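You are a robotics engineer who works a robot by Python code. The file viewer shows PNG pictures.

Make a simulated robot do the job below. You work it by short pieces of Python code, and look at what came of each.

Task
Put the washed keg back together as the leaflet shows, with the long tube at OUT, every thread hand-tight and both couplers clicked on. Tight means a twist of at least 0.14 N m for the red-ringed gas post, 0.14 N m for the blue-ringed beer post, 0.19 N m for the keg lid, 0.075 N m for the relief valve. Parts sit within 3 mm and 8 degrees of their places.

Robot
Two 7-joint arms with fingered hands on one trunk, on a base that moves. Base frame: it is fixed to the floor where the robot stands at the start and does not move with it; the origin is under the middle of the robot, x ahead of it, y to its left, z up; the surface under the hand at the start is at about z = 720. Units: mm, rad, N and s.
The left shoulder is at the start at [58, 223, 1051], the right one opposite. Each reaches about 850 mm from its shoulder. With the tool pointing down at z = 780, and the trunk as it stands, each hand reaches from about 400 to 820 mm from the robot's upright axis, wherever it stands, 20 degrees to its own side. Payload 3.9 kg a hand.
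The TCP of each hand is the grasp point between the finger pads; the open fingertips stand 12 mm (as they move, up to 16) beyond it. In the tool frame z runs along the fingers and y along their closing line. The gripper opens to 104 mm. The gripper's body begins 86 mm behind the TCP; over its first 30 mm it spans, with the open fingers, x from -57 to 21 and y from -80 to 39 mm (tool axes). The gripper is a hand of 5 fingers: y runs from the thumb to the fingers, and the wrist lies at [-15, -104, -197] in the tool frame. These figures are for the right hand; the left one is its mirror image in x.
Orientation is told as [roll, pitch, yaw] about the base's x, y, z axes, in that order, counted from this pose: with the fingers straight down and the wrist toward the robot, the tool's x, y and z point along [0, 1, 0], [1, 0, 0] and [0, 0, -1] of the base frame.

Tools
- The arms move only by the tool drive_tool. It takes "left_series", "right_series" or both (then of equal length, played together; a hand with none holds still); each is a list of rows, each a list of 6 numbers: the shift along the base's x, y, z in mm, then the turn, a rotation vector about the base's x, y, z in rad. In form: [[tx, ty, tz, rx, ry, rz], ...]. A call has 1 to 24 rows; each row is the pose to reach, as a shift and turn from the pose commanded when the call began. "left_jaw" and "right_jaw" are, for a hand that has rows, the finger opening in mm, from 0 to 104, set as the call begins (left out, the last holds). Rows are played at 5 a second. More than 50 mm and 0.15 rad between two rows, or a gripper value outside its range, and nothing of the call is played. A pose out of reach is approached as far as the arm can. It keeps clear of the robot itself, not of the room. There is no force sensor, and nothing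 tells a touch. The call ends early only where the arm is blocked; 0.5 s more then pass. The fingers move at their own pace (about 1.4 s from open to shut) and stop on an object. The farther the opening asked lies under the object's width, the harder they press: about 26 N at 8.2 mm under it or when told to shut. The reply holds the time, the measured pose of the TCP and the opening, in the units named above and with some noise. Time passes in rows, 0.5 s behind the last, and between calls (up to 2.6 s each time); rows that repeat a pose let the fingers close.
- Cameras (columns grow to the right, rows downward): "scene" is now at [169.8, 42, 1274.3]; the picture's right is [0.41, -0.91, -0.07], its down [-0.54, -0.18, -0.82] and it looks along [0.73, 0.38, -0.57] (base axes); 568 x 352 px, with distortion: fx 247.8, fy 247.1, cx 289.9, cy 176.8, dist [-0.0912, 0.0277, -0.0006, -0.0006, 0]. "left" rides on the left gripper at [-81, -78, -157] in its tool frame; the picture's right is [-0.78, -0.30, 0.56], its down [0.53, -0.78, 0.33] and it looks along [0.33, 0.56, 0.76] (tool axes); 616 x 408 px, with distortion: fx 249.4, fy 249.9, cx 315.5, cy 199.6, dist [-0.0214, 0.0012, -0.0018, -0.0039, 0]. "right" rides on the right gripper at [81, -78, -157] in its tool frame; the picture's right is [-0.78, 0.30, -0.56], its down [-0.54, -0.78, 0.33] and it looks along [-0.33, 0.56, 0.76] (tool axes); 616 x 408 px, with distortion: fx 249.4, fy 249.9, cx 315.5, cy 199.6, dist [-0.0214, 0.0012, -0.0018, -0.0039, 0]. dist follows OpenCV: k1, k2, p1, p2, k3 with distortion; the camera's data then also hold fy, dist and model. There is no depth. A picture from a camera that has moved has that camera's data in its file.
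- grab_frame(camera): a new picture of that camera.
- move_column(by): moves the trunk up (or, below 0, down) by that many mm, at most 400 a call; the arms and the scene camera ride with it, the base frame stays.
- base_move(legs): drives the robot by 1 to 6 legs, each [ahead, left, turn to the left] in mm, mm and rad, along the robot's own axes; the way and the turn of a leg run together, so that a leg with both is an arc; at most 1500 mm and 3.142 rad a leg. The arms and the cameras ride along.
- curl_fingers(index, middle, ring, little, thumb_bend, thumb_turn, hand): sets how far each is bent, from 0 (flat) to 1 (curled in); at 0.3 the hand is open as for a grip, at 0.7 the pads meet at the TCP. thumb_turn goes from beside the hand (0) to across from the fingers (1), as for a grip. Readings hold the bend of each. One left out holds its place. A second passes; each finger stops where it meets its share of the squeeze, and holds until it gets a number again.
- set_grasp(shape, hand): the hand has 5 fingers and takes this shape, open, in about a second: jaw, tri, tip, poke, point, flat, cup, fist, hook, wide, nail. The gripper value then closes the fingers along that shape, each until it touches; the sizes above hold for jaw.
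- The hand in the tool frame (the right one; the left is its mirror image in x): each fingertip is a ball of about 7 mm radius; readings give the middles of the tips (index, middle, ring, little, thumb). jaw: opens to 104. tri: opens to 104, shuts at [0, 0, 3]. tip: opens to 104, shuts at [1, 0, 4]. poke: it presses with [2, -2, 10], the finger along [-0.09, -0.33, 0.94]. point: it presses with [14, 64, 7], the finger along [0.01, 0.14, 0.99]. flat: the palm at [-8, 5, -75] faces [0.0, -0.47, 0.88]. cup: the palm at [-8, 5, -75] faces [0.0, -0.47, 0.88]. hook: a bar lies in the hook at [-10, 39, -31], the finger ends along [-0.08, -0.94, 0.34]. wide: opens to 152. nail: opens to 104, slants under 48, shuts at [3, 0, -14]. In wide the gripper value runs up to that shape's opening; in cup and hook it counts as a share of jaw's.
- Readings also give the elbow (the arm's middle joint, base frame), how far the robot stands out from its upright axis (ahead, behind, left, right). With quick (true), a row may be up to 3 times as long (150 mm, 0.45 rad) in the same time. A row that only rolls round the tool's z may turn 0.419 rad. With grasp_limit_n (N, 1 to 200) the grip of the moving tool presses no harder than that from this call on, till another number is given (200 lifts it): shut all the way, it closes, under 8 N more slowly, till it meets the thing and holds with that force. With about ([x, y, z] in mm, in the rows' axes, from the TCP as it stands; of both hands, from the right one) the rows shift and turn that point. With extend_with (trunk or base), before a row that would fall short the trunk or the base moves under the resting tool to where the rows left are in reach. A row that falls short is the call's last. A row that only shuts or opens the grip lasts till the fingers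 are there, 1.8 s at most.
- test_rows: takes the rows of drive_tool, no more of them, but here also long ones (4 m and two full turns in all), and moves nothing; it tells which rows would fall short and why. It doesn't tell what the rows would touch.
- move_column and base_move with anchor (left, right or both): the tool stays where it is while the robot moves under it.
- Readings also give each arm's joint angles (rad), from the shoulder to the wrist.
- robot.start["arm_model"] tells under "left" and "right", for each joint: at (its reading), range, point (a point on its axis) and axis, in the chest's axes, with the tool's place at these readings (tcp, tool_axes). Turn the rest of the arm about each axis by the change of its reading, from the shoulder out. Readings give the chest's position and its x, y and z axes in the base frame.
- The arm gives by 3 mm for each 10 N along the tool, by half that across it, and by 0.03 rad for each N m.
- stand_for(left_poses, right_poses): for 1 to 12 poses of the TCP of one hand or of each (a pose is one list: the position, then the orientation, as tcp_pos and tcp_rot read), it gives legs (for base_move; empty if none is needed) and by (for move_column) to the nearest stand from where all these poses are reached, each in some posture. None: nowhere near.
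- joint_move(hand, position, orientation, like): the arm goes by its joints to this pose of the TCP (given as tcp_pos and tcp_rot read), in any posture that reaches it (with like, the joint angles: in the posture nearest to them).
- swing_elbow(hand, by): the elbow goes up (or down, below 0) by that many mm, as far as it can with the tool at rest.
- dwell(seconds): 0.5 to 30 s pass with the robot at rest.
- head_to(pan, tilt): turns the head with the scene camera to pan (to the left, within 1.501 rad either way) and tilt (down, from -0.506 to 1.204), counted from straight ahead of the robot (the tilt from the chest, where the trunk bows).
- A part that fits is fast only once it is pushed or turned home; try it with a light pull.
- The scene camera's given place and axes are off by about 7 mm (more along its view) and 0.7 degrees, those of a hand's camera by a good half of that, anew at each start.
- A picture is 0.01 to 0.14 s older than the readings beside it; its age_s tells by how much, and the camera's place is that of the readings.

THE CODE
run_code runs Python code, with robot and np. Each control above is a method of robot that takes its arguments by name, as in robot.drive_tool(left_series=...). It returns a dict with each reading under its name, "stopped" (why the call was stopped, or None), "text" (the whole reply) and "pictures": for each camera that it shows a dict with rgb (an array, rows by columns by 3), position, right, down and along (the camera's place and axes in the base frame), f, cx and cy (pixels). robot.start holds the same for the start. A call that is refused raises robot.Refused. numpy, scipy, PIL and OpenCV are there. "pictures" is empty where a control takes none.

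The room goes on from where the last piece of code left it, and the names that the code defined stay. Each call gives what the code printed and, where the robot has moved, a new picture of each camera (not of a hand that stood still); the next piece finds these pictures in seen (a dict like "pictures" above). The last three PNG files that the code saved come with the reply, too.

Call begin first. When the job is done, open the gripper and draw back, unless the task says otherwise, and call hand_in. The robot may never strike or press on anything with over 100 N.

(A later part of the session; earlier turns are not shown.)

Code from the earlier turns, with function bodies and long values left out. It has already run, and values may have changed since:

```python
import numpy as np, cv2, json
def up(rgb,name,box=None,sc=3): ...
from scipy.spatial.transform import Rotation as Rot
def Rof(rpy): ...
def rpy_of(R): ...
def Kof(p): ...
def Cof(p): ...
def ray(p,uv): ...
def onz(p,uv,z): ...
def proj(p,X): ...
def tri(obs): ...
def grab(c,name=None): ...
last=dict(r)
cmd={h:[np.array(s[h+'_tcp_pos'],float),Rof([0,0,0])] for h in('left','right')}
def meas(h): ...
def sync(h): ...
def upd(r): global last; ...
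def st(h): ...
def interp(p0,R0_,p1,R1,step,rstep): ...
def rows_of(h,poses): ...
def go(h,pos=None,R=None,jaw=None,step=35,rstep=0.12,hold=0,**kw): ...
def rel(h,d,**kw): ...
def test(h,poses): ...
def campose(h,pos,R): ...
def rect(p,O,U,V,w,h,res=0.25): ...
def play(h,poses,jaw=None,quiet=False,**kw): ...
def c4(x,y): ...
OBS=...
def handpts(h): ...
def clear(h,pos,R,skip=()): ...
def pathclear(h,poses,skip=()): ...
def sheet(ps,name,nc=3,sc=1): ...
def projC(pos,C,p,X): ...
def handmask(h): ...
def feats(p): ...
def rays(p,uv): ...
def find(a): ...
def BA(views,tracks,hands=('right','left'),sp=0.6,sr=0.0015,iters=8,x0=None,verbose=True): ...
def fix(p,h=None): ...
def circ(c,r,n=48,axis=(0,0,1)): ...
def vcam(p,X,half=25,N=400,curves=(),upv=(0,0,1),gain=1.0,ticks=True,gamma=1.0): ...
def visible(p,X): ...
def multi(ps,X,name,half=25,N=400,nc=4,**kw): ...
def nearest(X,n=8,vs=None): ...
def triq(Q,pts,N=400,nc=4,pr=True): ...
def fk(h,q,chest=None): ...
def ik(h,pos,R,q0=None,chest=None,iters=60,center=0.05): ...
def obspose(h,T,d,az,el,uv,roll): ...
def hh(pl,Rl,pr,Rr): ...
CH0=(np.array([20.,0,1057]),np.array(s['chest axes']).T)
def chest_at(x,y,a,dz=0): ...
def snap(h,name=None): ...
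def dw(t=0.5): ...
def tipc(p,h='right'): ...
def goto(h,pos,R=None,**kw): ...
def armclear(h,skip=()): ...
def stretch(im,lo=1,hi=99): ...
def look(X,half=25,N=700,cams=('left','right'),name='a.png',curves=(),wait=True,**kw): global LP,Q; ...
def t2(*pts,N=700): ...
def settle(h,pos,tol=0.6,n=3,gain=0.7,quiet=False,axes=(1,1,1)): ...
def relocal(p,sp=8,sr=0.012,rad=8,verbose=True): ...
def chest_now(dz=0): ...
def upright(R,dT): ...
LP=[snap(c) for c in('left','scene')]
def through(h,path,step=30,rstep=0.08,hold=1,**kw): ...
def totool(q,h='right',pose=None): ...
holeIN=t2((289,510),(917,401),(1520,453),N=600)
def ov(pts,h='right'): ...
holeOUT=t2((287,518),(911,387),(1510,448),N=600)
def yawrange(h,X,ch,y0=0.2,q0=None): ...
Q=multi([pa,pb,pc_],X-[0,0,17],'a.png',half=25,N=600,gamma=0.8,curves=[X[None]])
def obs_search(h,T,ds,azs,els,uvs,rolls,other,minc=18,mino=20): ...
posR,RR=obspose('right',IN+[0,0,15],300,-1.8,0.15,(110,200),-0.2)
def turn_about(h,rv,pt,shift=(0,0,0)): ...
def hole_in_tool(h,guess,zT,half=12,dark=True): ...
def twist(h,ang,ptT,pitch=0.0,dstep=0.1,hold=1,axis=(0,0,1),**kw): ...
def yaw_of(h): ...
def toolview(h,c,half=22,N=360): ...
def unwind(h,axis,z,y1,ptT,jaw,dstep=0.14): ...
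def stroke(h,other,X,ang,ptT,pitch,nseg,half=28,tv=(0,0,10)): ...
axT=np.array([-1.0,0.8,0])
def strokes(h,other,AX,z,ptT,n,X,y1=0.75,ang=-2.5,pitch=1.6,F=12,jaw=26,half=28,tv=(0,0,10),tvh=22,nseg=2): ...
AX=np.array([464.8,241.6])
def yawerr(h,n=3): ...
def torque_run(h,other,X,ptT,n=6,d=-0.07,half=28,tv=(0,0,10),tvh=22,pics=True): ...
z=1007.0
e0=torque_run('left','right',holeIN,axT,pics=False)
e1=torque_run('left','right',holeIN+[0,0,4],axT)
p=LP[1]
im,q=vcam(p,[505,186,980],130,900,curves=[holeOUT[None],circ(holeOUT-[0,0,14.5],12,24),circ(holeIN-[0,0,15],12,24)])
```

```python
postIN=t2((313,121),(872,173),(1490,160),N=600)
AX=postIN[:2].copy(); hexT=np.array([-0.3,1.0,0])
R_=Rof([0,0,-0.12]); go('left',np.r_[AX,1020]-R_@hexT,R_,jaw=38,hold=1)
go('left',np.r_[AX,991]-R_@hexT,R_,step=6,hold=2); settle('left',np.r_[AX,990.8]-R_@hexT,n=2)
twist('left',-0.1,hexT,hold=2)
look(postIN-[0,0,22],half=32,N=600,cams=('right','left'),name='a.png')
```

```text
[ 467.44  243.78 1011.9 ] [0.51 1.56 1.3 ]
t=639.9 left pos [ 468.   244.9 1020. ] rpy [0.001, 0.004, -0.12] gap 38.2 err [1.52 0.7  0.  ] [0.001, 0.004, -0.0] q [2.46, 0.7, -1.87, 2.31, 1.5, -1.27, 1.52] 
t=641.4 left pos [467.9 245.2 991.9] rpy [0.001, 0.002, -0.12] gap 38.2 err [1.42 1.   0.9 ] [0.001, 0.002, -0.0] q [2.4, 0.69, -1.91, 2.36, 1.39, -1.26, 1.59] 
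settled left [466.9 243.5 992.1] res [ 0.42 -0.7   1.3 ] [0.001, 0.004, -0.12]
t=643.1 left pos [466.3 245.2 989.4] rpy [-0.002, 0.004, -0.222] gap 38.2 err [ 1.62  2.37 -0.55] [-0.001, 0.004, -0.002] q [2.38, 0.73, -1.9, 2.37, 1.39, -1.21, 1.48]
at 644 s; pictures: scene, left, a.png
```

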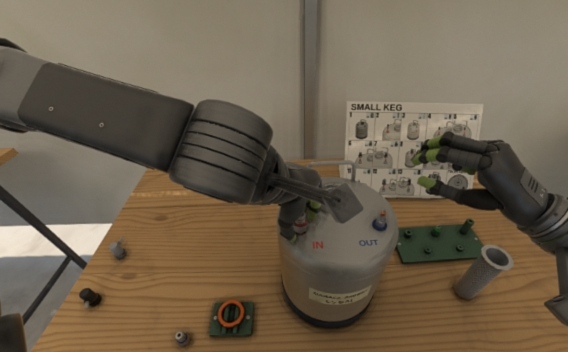

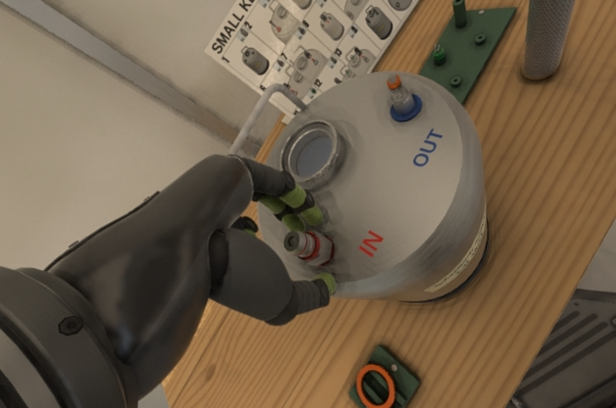

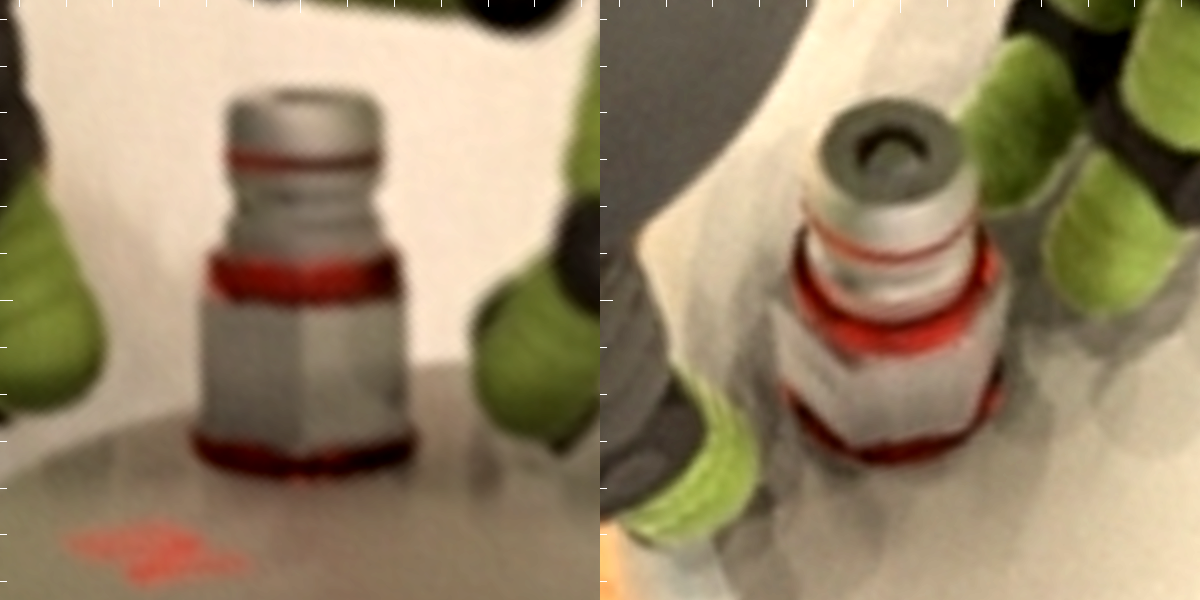

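```python
import inspect
print(OBS); st('left'); st('right'); print(cmd); print(last['text'])
```

```text
{'keg': (503, 187, 110, 1000), 'handle1': (590, 260, 12, 1022), 'handle2': (604, 220, 12, 1022), 'handle3': (618, 180, 12, 1022), 'filter': (576, -130.5, 28.5, 873), 'valve': (726, -73, 10, 765), 'ring': (365, 372, 45, 750), 'blue': (297, 458, 14, 760), 'lid': (821.5, 529, 37, 752), 'grey': (420, 750, 30, 770), 'black': (292, 731, 30, 770), 'sock': (753, -157, 11, 782), 'sock2': (698, 0, 11, 748), 'popIN': (466, 241, 6, 1014), 'popOUT': (509.5, 116.6, 6, 1014)}
t=643.6 left pos [466.3 245.1 989.4] rpy [-0.002, 0.004, -0.221] gap 38.2 err [ 1.62  2.27 -0.55] [-0.001, 0.004, -0.001] q [2.38, 0.73, -1.9, 2.37, 1.39, -1.21, 1.48] 
t=643.6 right pos [ 543.6   76.4 1076.7] rpy [-0.301, -1.185, 1.394] gap 28.3 err [-1.1   0.11  2.75] [0.003, -0.002, -0.001] q [1.99, 1.11, -2.06, 2.12, -1.9, -0.56, -2.93] 
{'left': [array([464.68, 242.83, 989.95]), array([[ 0.22,  0.98,  0.  ],
       [ 0.98, -0.22,  0.  ],
       [ 0.  ,  0.  , -1.  ]])], 'right': [array([ 544.7 ,   76.29, 1073.95]), array([[-0.89,  0.07,  0.45],
       [ 0.44,  0.37,  0.82],
       [-0.11,  0.93, -0.36]])]}
time_s: 643.6
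left_tcp_pos: [466.3, 245.1, 989.4]
left_tcp_rot: [-0.002, 0.004, -0.221]
left_finger_gap: 38.2
left_shape: tri
left_bend: [0.56, 0.55, 0.95, 0.96, 0.54, 1.0]
left_fingertips: [[-9.0, 25.1, 3.8], [10.0, 26.5, 4.2], [25.2, -6.6, -55.4], [35.6, -8.7, -61.2], [0.3, -26.0, 2.4]]
left_joint angles: [2.384, 0.728, -1.901, 2.368, 1.386, -1.21, 1.484]
left_elbow: [328.8, 576.1, 1247.0]
right_tcp_pos: [543.6, 76.4, 1076.7]
right_tcp_rot: [-0.301, -1.185, 1.394]
right_finger_gap: 28.3
right_shape: tri
right_bend: [0.59, 0.59, 0.95, 0.97, 0.6, 1.0]
right_fingertips: [[9.3, 21.6, 4.0], [-9.2, 20.4, 4.1], [-25.4, -7.3, -55.8], [-36.2, -7.4, -61.9], [-1.1, -21.0, 3.4]]
right_joint angles: [1.988, 1.114, -2.059, 2.117, -1.901, -0.555, -2.929]
right_elbow: [276.4, -358.2, 1127.8]
trunk travel left (down, up): [-210.0, 182.0]
robot x, y, heading: [84.7, 153.3, -0.007]
stands out: [498.0, 411.0, 498.0, 584.0]
chest position: [84.9, 149.8, 1094.2]
chest axes: [[0.9929, -0.0051, -0.1187], [0.0052, 1.0, 0.0005], [0.1186, -0.0011, 0.9929]]
head pan, tilt: [0.3, 0.6]
at 644 s; pictures: none, as the robot has not moved
```

```python
rel('left',[0,0,0.8],quiet=True)
go('left',jaw=0,hold=8,grasp_limit_n=16); print(last['left_fingertips'])
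look(postIN-[0,0,18],35,500,cams=('left','right','scene'))
```

```text
t=647.3 left pos [466.5 244.4 990.8] rpy [-0.002, 0.002, -0.221] gap 16.0 err [1.82 1.57 0.05] [-0.002, 0.002, -0.001] q [2.39, 0.73, -1.9, 2.37, 1.38, -1.21, 1.48] 
[[-9.2, 14.6, 4.2], [9.6, 14.3, 3.4], [25.3, -4.4, -65.1], [37.2, -5.8, -69.3], [-0.1, -16.7, 2.0]]
at 648 s; pictures: scene, left, a.png
```

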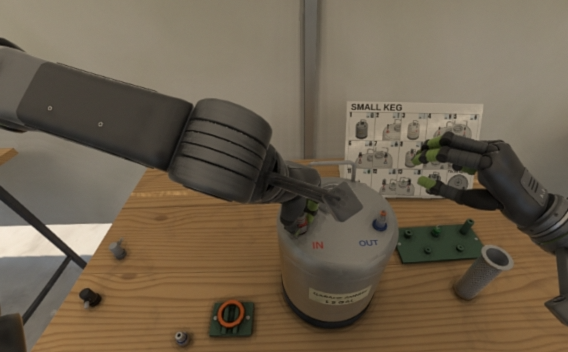

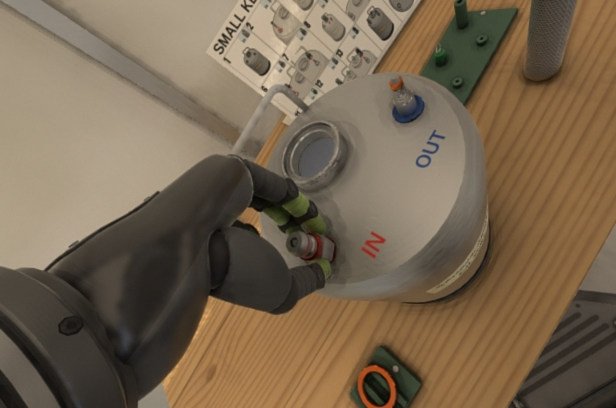

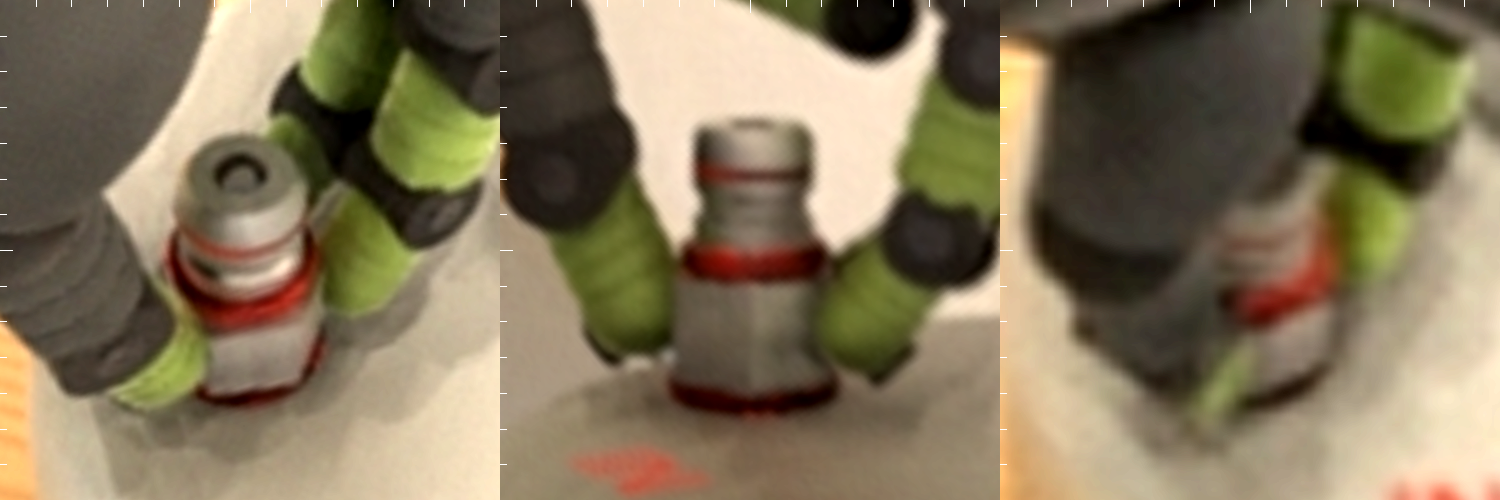

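```python
e0=yawerr('left',4); print(e0*1000)
es=torque_run('left','right',postIN-[0,0,18],hexT,n=3,d=-0.07)
print(last['left_fingertips']); st('left')
```

```text
-0.997999333333709
yaw err mrad [4.   5.   5.33] gap 14.9
[[-8.9, 12.6, 3.1], [9.3, 14.3, 4.5], [25.3, -4.4, -65.1], [37.2, -5.8, -69.3], [0.5, -15.4, 3.0]]
t=655.5 left pos [466.1 243.7 991.2] rpy [0.001, 0.002, -0.426] gap 14.9 err [1.3  0.69 0.45] [0.002, 0.001, 0.004] q [2.39, 0.8, -1.9, 2.35, 1.43, -1.09, 1.22]
at 655 s; pictures: scene, left, b.png
```

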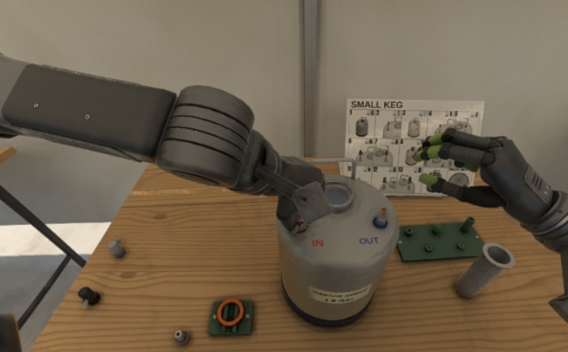

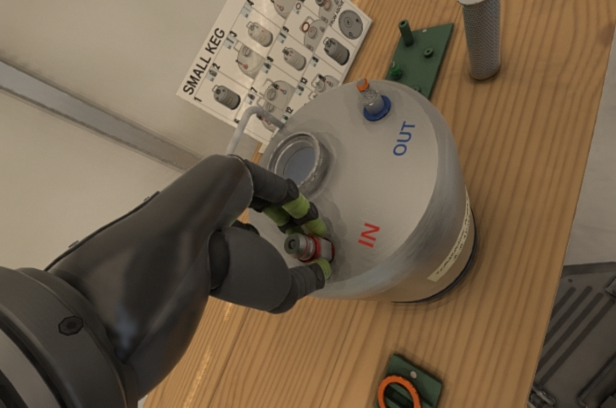

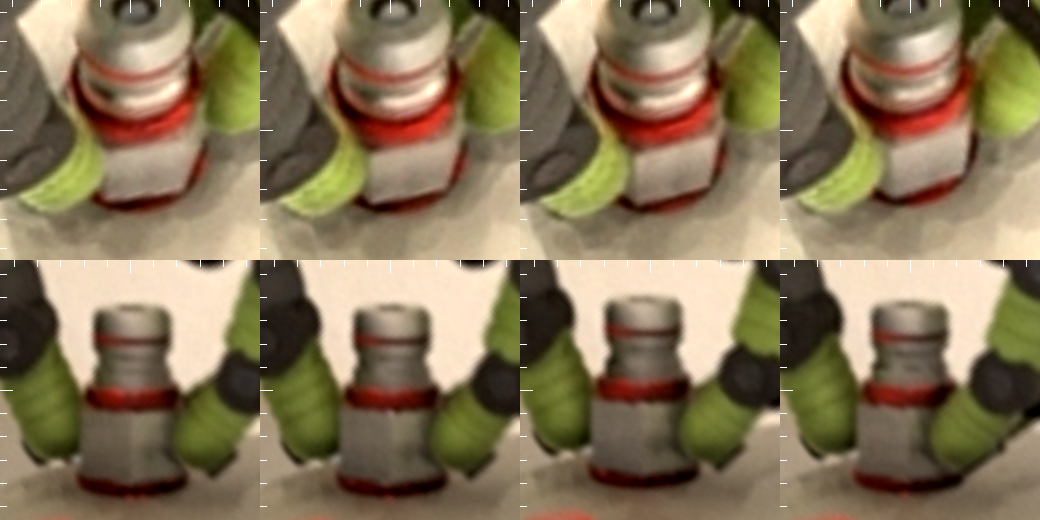

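```python
go('left',jaw=34,hold=3,quiet=True)
twist('left',0.36,hexT,quiet=True)
go('left',jaw=0,hold=8,grasp_limit_n=24); print(last['left_fingertips'])
e0=yawerr('left',4); print(e0*1000)
es=torque_run('left','right',postIN-[0,0,18],hexT,n=5,d=-0.07)
print(last['left_fingertips']); st('left')
```

```text
t=661.5 left pos [466.  244.8 990.5] rpy [0.0, -0.004, -0.071] gap 12.6 err [ 1.39  2.11 -0.25] [-0.0, -0.004, -0.001] q [2.42, 0.66, -1.91, 2.36, 1.4, -1.28, 1.66] 
[[-11.0, 14.3, 3.9], [10.8, 12.5, 2.9], [25.3, -3.7, -65.1], [36.6, -6.3, -71.1], [-0.1, -15.6, 3.3]]
-1.7449956250036744
yaw err mrad [ 7.   14.33 20.   16.99 13.66] gap 10.4
[[-14.2, 11.9, 4.0], [9.1, 10.9, 3.5], [25.3, -3.7, -65.1], [36.6, -6.3, -71.1], [0.6, -15.0, 2.3]]
t=673.2 left pos [466.9 247.5 991.1] rpy [0.005, 0.002, -0.407] gap 10.4 err [2.1  4.5  0.35] [0.005, -0.0, 0.013] q [2.39, 0.8, -1.9, 2.36, 1.42, -1.1, 1.23]
at 673 s; pictures: scene, left, b.png
```

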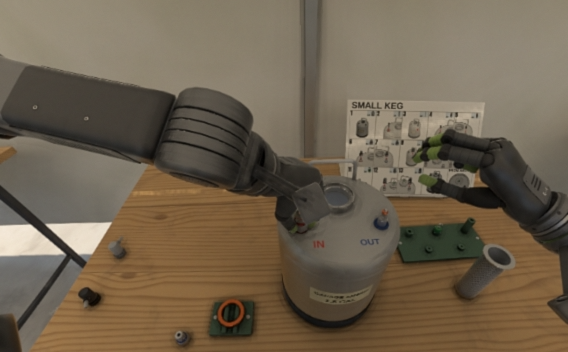

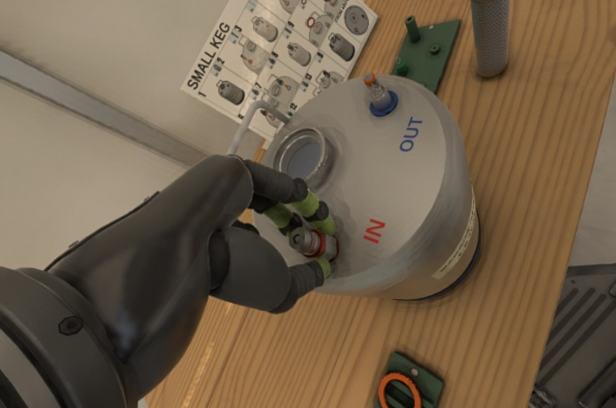

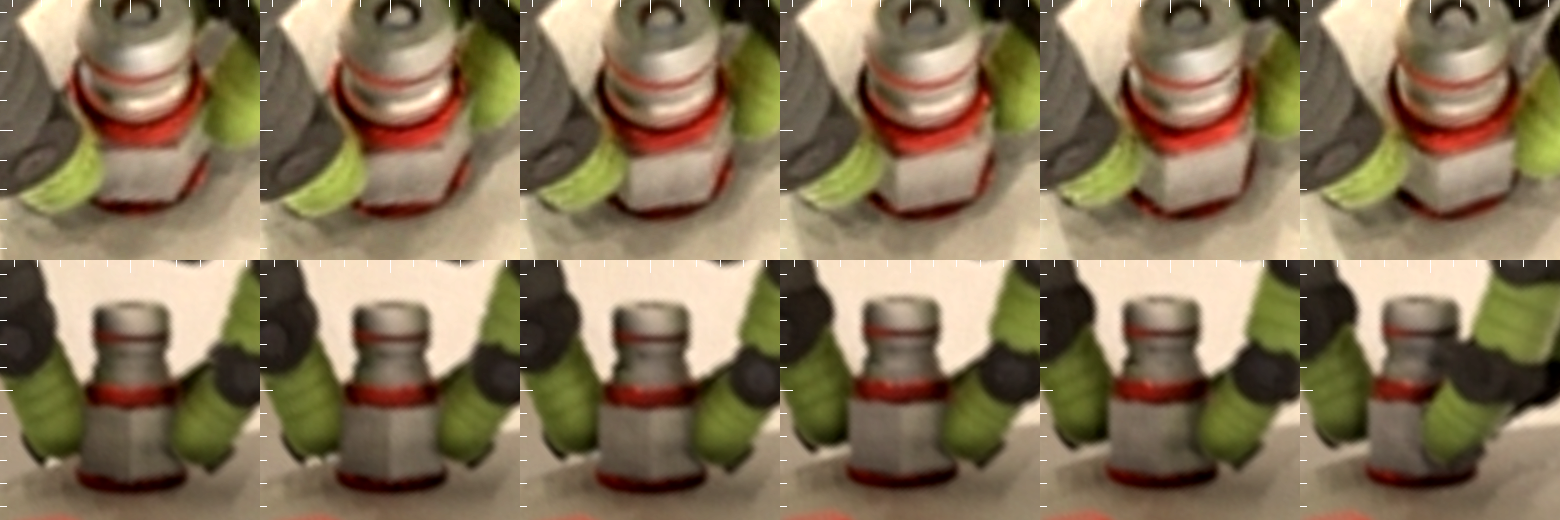

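```python
go('left',jaw=40,hold=5,grasp_limit_n=12)
rel('left',[0,0,70],step=15)
OBS['popIN']=(467.4,243.8,13,1013)
look(postIN-[0,0,18],35,500,cams=('left','right','scene'))
```

```text
t=675.6 left pos [465.3 244.6 990.1] rpy [-0.003, 0.004, -0.419] gap 40.6 err [ 0.5   1.6  -0.65] [-0.001, 0.005, 0.001] q [2.38, 0.8, -1.9, 2.36, 1.43, -1.09, 1.22] 
t=677.0 left pos [ 465.8  244.7 1062.8] rpy [-0.003, 0.004, -0.419] gap 40.6 err [1.   1.7  2.05] [-0.001, 0.005, 0.001] q [2.48, 0.8, -1.79, 2.24, 1.66, -1.18, 1.07]
at 678 s; pictures: scene, left, a.png
```

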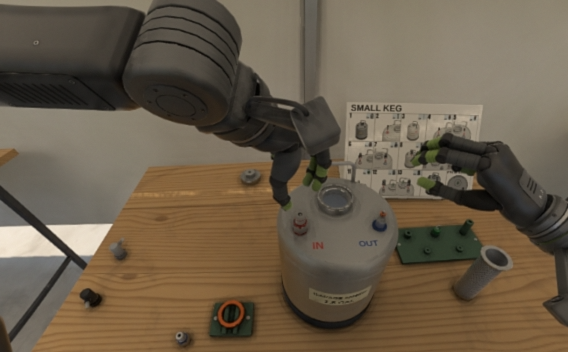

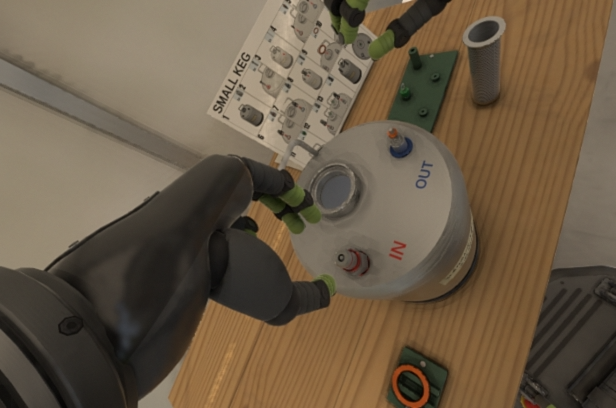

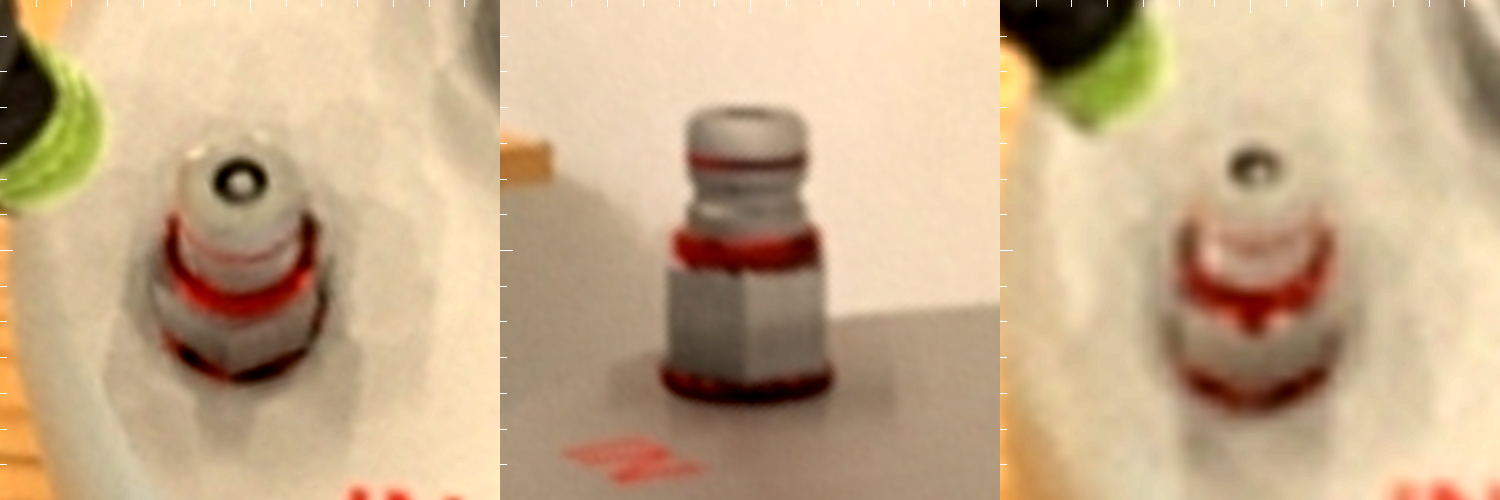

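```python
print(t2((240,181),(746,110),N=500))
Q0=Q
look(holeOUT+[1,2.5,10],30,500,cams=('left','right','scene'),wait=False)
sheet([LP[1]],'b.png',1,2)
```

```text
[ 467.08  245.01 1013.44] [0.08 0.08]
[ 467.08  245.01 1013.44]
at 678 s; pictures: a.png, b.png
```

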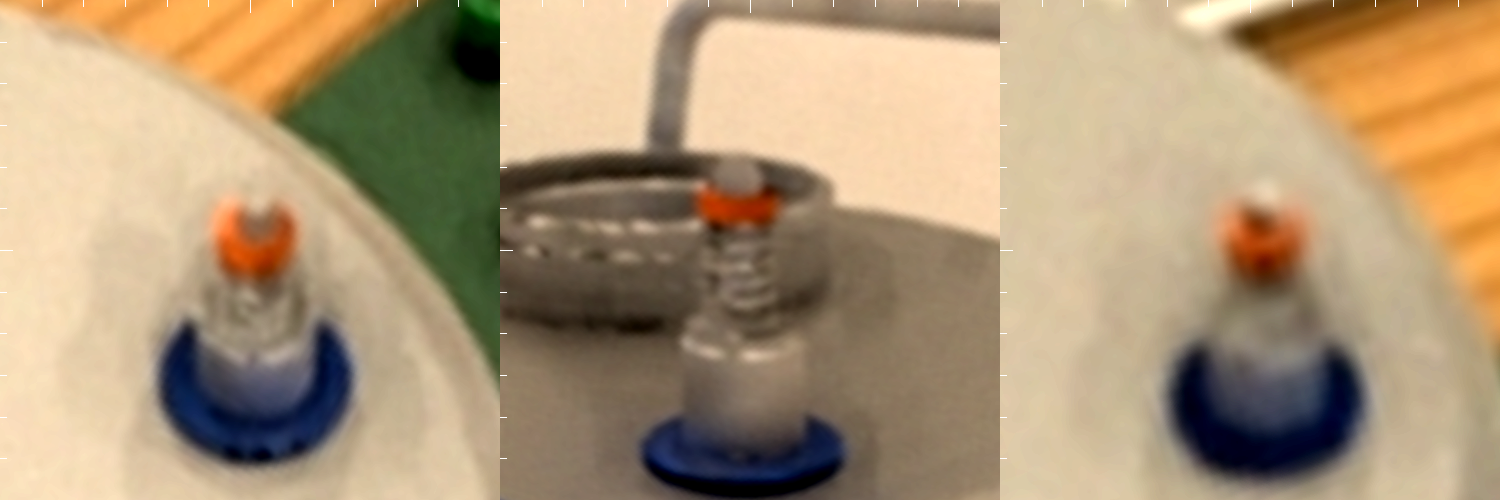

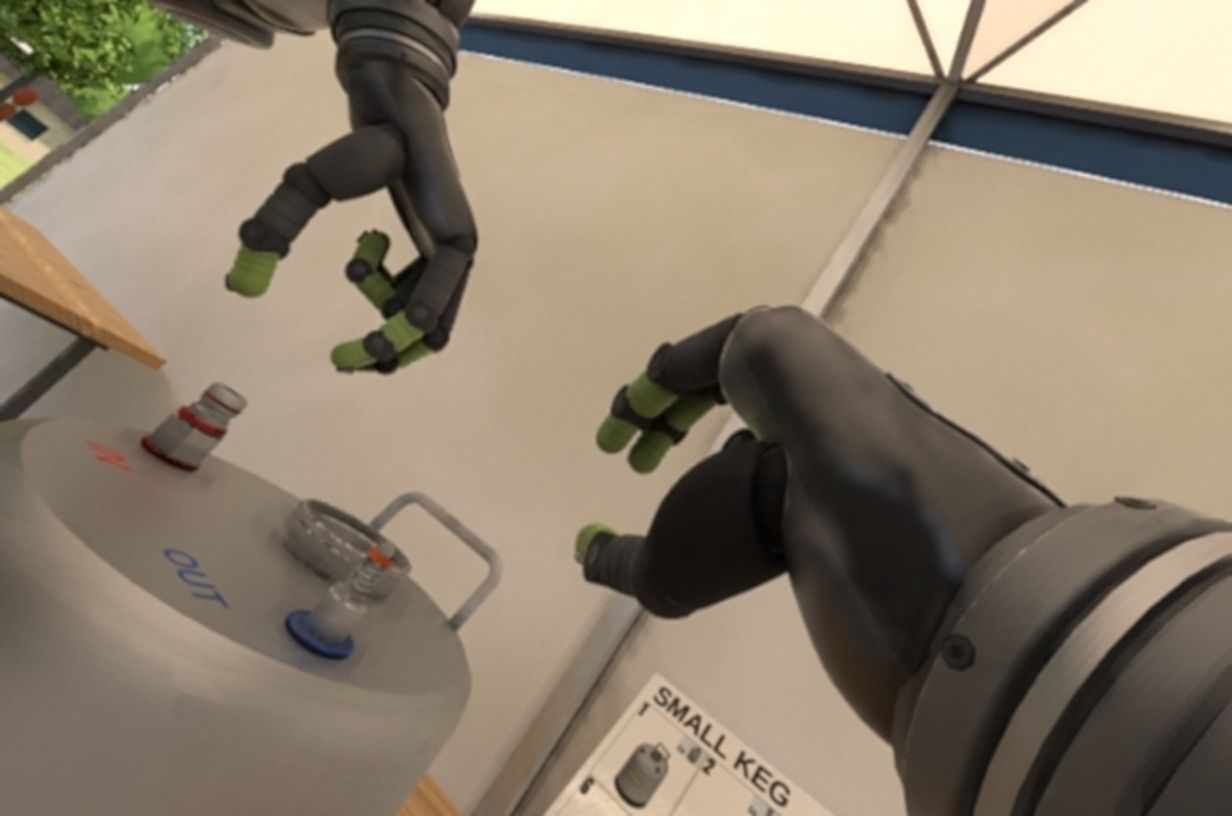

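```python
postIN=np.array([467.1,244.6,1012.8])
popO=t2((256,232),(738,203),(1262,232),N=500)
baseO=t2((256,377),(744,450),(1267,395),N=500)
for dlt in ([43,-126,0],[30,-126,0],[20,-120,0]):
    p=posR+dlt
    print(p,clear('right',p,RR),[round(hh(np.r_[popO[:2],1010],Rof([0,0,y]),p,RR)) for y in (0.75,0,-0.9,-1.4,-1.85)], ik('right',p,RR)[:3])
test('right',[(posR+[43,-126,0],RR)]);
for y in (0.75,0,-1,-1.85): print(y, ik('left',np.r_[popO[:2],1010],[0,0,y])[:3])
```

```text
[ 508.53  118.71 1006.35] [0.64 0.35 0.75]
[509.17 118.13 975.58] [0.85 0.16 0.9 ]
[ 587.7   -49.71 1073.95] (137.2, 'filter') [44, 121, 102, 98, 89] (array([ 1.77,  1.28, -1.79,  1.78, -2.58, -0.77, -2.22]), np.float64(2.1804728329322783e-13), np.float64(0.2869969667263752))
[ 574.7   -49.71 1073.95] (137.1, 'filter') [35, 111, 97, 95, 84] (array([ 1.74,  1.31, -1.76,  1.83, -2.59, -0.75, -2.22]), np.float64(4.085125119588928e-13), np.float64(0.27360961053557853))
[ 564.7   -43.71 1073.95] (138.3, 'keg') [24, 100, 89, 88, 75] (array([ 1.72,  1.33, -1.74,  1.88, -2.59, -0.72, -2.23]), np.float64(2.206404647120558e-13), np.float64(0.2756872064282532))
every row is in reach
right fingertips at the last pose, as now bent (base frame): [[582.0, -34.0, 1091.0], [598.0, -42.0, 1093.0], [583.0, -108.0, 1091.0], [590.0, -119.0, 1093.0], [587.0, -55.0, 1054.0]]
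0.75 (array([ 2.35, -0.01, -1.86,  1.69,  1.74, -1.68,  2.3 ]), np.float64(3.248275389628003e-13), np.float64(0.3236036499606527))
0 (array([ 2.18,  0.26, -1.67,  1.95,  1.38, -1.5 ,  1.72]), np.float64(1.8962168469932414e-13), np.float64(0.507265141717721))
-1 (array([ 1.82,  0.48, -1.35,  1.93,  1.48, -1.22,  0.51]), np.float64(4.024197170366193e-13), np.float64(0.5872675442415547))
-1.85 (array([ 1.68,  0.37, -1.19,  1.59,  1.93, -1.41, -0.59]), np.float64(5.220922063854365e-13), np.float64(0.5950681245891349))
at 678 s; pictures: scene
```

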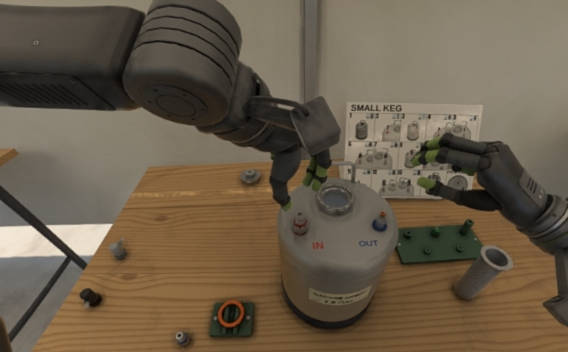

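```python
posRO=posR+[43,-126,0]
go('right',posRO,RR)
s=snap('scene'); print(onz(s,(184,339),745))
print(pathclear('left',[([400,400,1050],[0,0,0.3]),([300,456,900],[0,0,0.6])]))
for y in (0.3,0.6,0.9,1.2): print(y,ik('left',[297,456,751],[0,0,y])[:3])
test('left',[([400,400,1050],[0,0,0.3]),([300,456,900],[0,0,0.6]),([297,456,751],[0,0,0.6])]);
```

```text
t=679.5 right pos [ 585.5  -48.1 1074.9] rpy [-0.303, -1.183, 1.393] gap 28.3 err [-2.2   1.61  0.95] [0.001, -0.003, -0.004] q [2.1, 1.25, -2.18, 1.8, -2.41, -0.82, -2.34] 
[294.57 440.12 745.  ]
[(40.6, 'popIN'), (120.1, 'keg')]
0.3 (array([ 0.38,  1.69, -1.39,  2.51, -0.18, -1.26,  1.93]), np.float64(185.2066984325984), np.float64(0.0))
0.6 (array([ 0.33,  1.51, -1.27,  2.51, -0.04, -1.61,  2.07]), np.float64(189.23813878282897), np.float64(0.0))
0.9 (array([ 0.27,  1.3 , -1.09,  2.51,  0.1 , -1.94,  2.21]), np.float64(155.1834687158339), np.float64(0.0))
1.2 (array([ 0.62,  1.18, -1.35,  2.51,  0.37, -2.01,  2.57]), np.float64(69.33446003122202), np.float64(0.0))
left hand would fall short: row 2, 3 (row 2: joint 4 at its end (1 is at the shoulder); short by 189.0 mm and 0.297 rad; the last pose is in reach with the trunk moved by 100.0 mm; with extend_with the robot looks for a place from which the rows are in reach)
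left fingertips at the last pose, as now bent (base frame): [[326.0, 465.0, 747.0], [315.0, 480.0, 747.0], [278.0, 474.0, 806.0], [271.0, 482.0, 813.0], [275.0, 441.0, 748.0]]
at 679 s; pictures: scene, right
```

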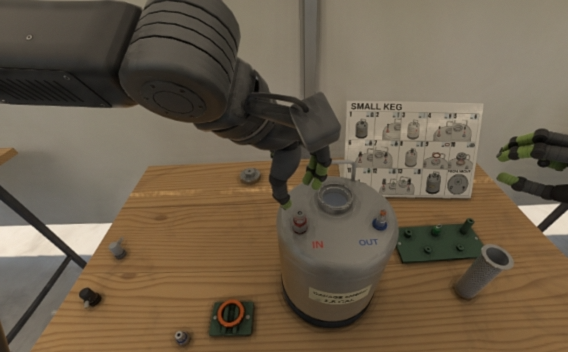

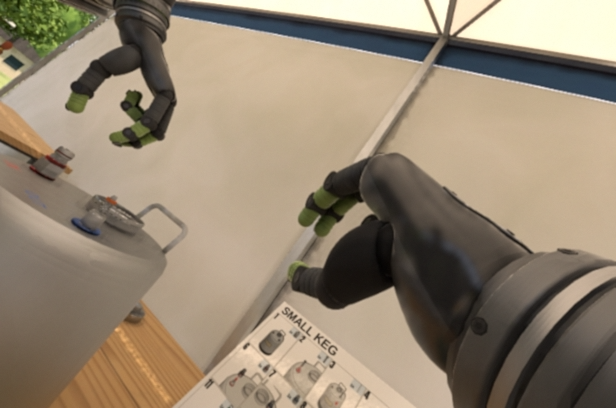

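```python
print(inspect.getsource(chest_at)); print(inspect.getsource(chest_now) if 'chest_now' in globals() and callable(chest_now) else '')
cp0=np.array(last['chest position']); cA0=np.array(last['chest axes']).T
for d in ([0,0,0],[-100,0,0],[-150,0,0],[-200,0,0],[-150,-50,0],[-150,50,0]):
  for y in (0,0.3,0.6,0.9):
    o=[]
    for P_ in ([297,450,751],[297,450,850],[297,450,950],[330,400,1060]):
        q,e,mg,eb=ik('left',P_,[0,0,y],chest=(cp0+d,cA0)); o.append((round(e),round(mg,2)))
    print(d,y,o,q)
r=robot.stand_for(left_poses=[[297,450,751,0,0,0.5],[297,450,900,0,0,0.5]]); print(r['text'] if isinstance(r,dict) else r)
```

```text
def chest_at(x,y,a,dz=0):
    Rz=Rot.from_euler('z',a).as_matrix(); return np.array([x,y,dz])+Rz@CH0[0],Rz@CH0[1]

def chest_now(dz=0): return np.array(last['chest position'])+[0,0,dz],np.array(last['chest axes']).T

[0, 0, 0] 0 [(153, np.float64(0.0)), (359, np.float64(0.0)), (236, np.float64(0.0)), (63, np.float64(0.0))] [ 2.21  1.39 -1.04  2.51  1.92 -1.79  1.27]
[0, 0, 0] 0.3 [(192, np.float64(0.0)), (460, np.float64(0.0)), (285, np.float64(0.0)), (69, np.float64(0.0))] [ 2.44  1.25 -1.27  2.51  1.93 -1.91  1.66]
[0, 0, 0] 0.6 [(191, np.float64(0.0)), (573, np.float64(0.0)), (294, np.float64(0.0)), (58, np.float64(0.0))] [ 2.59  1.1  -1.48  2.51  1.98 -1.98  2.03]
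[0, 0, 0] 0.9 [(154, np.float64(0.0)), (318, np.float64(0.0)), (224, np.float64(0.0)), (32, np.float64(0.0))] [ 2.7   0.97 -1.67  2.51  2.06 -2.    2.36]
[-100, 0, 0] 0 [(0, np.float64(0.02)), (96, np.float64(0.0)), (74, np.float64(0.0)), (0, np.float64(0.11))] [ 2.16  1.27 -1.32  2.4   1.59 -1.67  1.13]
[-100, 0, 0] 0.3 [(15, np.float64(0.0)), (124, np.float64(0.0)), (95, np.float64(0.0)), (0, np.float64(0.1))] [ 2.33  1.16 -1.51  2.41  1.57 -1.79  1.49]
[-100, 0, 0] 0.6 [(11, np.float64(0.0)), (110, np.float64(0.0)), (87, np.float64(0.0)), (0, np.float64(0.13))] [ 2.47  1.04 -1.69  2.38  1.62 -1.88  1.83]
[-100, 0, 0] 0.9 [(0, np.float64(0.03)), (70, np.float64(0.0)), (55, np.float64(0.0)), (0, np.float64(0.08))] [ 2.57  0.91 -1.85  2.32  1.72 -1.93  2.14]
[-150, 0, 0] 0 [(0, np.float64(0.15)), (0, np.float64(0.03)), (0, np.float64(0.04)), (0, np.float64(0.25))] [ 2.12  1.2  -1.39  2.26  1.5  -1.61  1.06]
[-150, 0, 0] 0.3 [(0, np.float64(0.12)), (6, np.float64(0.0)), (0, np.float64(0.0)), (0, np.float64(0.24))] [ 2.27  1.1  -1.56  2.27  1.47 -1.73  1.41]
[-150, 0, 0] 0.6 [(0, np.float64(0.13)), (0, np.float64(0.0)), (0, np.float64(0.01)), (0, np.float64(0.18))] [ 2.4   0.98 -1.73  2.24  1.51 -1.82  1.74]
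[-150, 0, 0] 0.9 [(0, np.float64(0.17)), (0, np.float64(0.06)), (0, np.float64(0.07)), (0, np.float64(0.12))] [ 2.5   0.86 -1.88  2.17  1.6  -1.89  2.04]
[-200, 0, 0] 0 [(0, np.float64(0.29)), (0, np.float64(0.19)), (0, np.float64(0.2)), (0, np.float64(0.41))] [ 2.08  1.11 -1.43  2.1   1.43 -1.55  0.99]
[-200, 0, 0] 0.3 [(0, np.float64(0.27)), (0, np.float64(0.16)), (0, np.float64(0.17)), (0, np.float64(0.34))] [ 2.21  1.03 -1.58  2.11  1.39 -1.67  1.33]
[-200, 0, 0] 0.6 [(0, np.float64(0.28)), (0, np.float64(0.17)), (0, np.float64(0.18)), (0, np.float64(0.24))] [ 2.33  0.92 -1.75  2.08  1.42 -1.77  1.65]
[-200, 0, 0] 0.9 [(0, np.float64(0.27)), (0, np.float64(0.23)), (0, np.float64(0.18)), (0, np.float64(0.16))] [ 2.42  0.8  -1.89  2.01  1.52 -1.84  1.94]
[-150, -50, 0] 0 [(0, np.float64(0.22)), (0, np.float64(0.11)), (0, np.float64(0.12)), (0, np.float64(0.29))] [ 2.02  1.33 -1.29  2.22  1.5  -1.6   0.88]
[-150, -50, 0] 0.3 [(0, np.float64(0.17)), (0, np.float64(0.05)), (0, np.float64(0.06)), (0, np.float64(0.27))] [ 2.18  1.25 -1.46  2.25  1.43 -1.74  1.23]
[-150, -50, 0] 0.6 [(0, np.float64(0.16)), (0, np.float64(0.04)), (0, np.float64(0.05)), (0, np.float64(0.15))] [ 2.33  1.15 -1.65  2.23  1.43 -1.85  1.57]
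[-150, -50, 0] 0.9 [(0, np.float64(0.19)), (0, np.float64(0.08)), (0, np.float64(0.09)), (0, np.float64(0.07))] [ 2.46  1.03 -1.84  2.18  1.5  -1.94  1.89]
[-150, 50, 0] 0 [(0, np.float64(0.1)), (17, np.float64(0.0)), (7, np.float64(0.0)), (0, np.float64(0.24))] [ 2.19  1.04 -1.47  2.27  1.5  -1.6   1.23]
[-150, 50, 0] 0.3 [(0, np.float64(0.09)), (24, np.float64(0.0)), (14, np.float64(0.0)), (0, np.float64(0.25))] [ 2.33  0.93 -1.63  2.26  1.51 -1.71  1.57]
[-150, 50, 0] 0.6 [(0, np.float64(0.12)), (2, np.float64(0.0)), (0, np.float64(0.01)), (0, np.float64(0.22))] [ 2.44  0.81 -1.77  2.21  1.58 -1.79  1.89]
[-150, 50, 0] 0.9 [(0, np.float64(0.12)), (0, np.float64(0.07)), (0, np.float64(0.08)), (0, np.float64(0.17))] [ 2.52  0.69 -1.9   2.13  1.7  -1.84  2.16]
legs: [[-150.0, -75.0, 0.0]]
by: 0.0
at 679 s; pictures: scene
```

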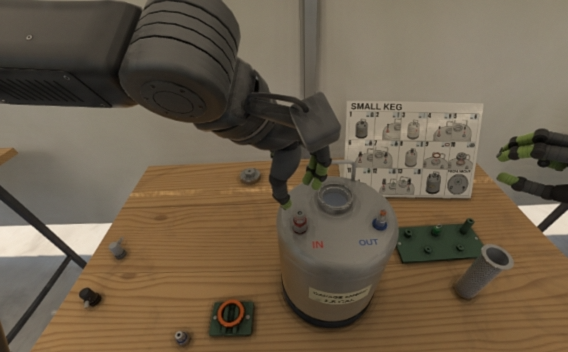

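```python
print(CH0, cp0)
for d in ([-85,-153,0],[-85,-100,0],[-120,-100,0],[-85,-100,100],[-85,0,120],[0,0,150]):
  for y in (-0.6,-0.3,0,0.3):
    o=[]
    for P_ in ([297,450,751],[297,450,850],[330,450,950],[380,400,1060]):
        q,e,mg,eb=ik('left',P_,[0,0,y],chest=(cp0+d,cA0)); o.append((round(e),round(float(mg),2)))
    print(d,y,o,q)
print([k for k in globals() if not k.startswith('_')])
```

```text
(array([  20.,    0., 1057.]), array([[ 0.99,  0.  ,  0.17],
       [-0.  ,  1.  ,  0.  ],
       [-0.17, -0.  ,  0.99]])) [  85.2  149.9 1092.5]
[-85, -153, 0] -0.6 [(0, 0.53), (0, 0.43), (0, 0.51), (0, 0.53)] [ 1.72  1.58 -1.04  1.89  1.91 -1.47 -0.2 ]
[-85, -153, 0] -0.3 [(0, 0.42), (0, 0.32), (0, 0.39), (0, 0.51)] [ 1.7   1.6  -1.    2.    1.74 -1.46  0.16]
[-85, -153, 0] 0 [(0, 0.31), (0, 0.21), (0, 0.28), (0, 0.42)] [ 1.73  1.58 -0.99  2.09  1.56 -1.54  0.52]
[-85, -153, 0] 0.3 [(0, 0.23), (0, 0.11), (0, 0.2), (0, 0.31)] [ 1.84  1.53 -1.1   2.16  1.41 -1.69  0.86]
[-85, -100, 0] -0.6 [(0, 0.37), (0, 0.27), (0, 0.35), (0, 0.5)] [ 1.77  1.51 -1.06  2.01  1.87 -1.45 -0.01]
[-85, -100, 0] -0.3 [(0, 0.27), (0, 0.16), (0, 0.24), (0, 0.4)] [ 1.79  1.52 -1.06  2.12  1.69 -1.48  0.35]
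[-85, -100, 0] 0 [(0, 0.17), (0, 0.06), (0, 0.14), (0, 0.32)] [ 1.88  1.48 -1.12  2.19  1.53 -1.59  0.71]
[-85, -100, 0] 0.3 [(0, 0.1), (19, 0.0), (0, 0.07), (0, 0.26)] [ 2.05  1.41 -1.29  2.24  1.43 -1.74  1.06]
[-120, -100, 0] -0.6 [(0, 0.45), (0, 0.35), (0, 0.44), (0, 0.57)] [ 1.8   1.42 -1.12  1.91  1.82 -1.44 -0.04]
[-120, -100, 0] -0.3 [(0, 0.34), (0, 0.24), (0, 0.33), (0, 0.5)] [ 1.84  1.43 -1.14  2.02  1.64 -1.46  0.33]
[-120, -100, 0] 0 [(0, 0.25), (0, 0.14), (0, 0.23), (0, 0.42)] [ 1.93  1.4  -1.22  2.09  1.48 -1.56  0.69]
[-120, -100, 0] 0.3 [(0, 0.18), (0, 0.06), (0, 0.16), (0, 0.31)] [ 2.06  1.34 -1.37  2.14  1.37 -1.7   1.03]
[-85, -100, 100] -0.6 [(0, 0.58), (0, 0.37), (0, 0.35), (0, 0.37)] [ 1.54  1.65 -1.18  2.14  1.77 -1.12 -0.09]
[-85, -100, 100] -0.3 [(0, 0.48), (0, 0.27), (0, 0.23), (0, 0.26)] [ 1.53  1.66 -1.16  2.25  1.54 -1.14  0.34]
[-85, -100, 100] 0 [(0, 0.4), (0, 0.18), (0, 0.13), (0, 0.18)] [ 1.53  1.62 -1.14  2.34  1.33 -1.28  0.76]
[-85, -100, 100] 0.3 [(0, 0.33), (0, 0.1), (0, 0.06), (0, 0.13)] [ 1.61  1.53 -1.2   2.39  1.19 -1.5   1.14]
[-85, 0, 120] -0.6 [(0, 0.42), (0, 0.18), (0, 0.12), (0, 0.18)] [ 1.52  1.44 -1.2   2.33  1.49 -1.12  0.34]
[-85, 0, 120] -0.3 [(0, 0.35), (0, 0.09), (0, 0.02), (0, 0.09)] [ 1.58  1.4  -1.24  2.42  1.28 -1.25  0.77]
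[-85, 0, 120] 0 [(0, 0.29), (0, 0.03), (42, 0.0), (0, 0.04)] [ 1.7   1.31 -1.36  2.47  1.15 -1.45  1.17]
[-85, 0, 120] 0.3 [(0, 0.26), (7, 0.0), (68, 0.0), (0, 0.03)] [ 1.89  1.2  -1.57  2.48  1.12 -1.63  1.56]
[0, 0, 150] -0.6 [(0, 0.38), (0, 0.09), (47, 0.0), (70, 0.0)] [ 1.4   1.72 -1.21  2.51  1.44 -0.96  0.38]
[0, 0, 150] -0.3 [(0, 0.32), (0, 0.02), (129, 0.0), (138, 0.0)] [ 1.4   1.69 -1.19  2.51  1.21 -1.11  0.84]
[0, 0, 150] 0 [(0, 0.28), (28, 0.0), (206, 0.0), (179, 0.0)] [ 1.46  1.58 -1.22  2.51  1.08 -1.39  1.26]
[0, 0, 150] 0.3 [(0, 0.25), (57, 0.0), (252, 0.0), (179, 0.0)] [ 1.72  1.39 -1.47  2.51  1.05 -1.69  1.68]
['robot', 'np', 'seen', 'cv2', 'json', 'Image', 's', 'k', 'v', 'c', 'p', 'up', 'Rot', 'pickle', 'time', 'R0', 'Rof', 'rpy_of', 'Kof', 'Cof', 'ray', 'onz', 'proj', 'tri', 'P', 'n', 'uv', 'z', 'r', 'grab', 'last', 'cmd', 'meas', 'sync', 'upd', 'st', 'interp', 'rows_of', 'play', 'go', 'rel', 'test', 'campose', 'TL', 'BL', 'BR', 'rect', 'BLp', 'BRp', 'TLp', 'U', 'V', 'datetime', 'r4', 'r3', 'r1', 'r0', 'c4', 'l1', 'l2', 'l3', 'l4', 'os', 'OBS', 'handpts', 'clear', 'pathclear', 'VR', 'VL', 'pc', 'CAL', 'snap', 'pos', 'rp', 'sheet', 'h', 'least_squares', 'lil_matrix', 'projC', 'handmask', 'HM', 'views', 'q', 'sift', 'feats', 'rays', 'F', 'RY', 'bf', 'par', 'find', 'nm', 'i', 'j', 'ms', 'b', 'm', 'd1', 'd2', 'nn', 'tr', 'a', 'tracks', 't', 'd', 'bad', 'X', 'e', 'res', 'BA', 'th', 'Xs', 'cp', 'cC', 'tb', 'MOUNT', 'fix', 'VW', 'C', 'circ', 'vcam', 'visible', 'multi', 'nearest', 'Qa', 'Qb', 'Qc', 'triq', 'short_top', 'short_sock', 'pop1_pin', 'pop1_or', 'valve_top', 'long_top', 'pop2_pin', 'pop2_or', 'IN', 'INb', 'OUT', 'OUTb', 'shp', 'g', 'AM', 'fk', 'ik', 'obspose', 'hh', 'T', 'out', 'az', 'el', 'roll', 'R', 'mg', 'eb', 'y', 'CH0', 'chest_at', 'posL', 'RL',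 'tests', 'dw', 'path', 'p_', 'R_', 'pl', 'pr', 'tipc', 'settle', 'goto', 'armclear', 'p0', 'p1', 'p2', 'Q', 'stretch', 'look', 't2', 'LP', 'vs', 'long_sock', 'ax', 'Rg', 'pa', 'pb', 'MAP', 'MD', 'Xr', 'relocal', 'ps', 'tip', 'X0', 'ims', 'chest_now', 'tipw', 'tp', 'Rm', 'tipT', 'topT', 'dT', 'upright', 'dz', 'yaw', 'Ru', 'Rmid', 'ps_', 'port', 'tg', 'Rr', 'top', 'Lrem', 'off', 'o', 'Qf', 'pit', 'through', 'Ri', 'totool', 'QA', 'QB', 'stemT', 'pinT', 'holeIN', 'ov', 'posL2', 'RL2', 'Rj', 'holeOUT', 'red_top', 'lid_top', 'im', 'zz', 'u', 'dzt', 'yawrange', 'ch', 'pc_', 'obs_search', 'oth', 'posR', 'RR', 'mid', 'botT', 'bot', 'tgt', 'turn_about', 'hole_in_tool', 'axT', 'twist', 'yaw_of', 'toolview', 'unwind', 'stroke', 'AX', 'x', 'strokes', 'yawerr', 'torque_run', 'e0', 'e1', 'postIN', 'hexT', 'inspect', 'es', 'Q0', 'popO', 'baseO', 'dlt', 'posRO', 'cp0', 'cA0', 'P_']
at 679 s; pictures: none, as the robot has not moved
```

```python
rel('left',[0,0,30])
def bm(legs,**kw):
    r=upd(robot.base_move(legs=legs,**kw)); sync('left'); sync('right'); print(r['stopped'],last['robot x, y, heading'],last['chest position']); return r
def bto(x,y,a):
    x0,y0,a0=last['robot x, y, heading']; d=Rot.from_euler('z',-a0).as_matrix()@[x-x0,y-y0,0]
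    legs=[[float(d[0]),float(d[1]),0.]]
    if abs(a-a0)>0.02: legs.append([0.,0.,float(a-a0)])
    return bm(legs)
bto(0,10,-0.007)
st('left'); st('right')
pth=[([380,400,1080],[0,0,-0.3]),([300,452,900],[0,0,-0.3]),([297,450,830],[0,0,-0.3])]
print(pathclear('left',pth)); test('left',pth);
```

```text
t=680.2 left pos [ 465.2  243.3 1092.4] rpy [-0.003, 0.004, -0.419] gap 40.6 err [0.4  0.3  1.65] [-0.001, 0.005, 0.001] q [2.53, 0.79, -1.76, 2.17, 1.75, -1.22, 1.01] 
None [-4.2, 9.1, -0.007] [0.4, 9.1, 1093.7]
t=682.3 left pos [ 378.3  102.4 1091.1] rpy [-0.004, 0.002, -0.419] gap 40.6 err [0. 0. 0.] [0.0, 0.0, 0.0] q [2.53, 0.79, -1.76, 2.17, 1.75, -1.22, 1.01] 
t=682.3 right pos [ 499.6 -190.3 1074.4] rpy [-0.302, -1.182, 1.396] gap 28.3 err [0. 0. 0.] [0.0, 0.0, 0.0] q [2.1, 1.25, -2.18, 1.8, -2.41, -0.82, -2.34] 
[(60.2, 'popIN'), (104.8, 'keg'), (67.8, 'ring')]
every row is in reach
left fingertips at the last pose, as now bent (base frame): [[321.0, 434.0, 827.0], [326.0, 451.0, 827.0], [298.0, 477.0, 886.0], [301.0, 487.0, 893.0], [271.0, 459.0, 828.0]]
at 682 s; pictures: scene, right, left
```

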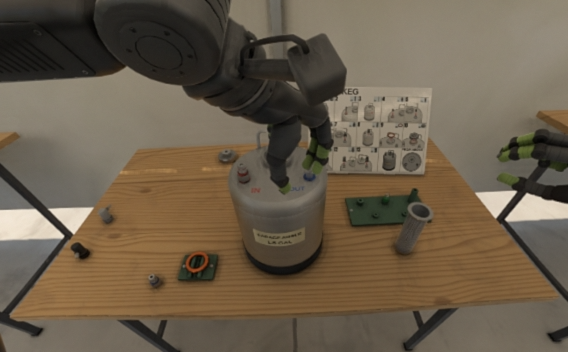

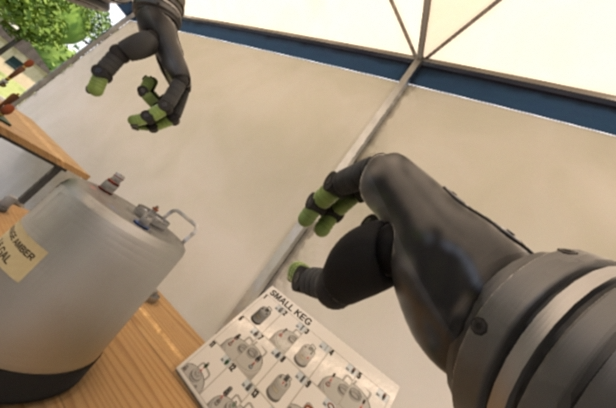

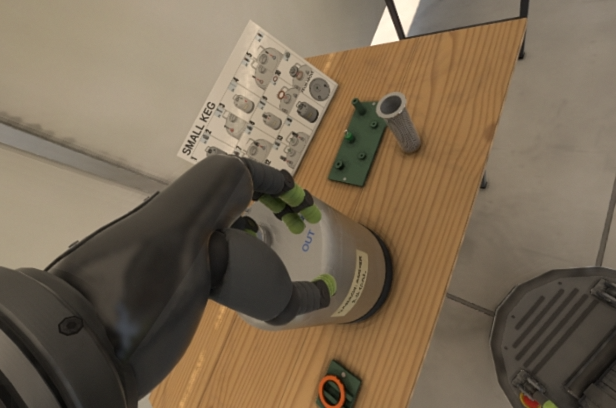

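```python
through('left',pth[:2]); dw(); pA=snap('left')
go('left',[297,450,830],[0,0,-0.3]); dw(); pB=snap('left'); pS=snap('scene')
print(armclear('left'))
Q=multi([pA,pB,pS],[297,452,745],'a.png',half=35,N=500)
```

```text
t=686.8 left pos [299.4 452.2 900.6] rpy [0.0, 0.0, -0.3] gap 40.6 err [-0.6  0.2  0.6] [0.0, 0.0, 0.0] q [2.42, 2.13, -1.95, 2.24, 1.52, -1.35, -0.13] 
t=688.4 left pos [297.9 448.9 830.6] rpy [0.0, -0.002, -0.3] gap 40.6 err [ 0.9 -1.1  0.6] [-0.001, -0.002, 0.0] q [2.4, 2.22, -2.16, 2.22, 1.38, -1.18, -0.22] 
(225, 'blue')
at 689 s; pictures: scene, left, a.png
```

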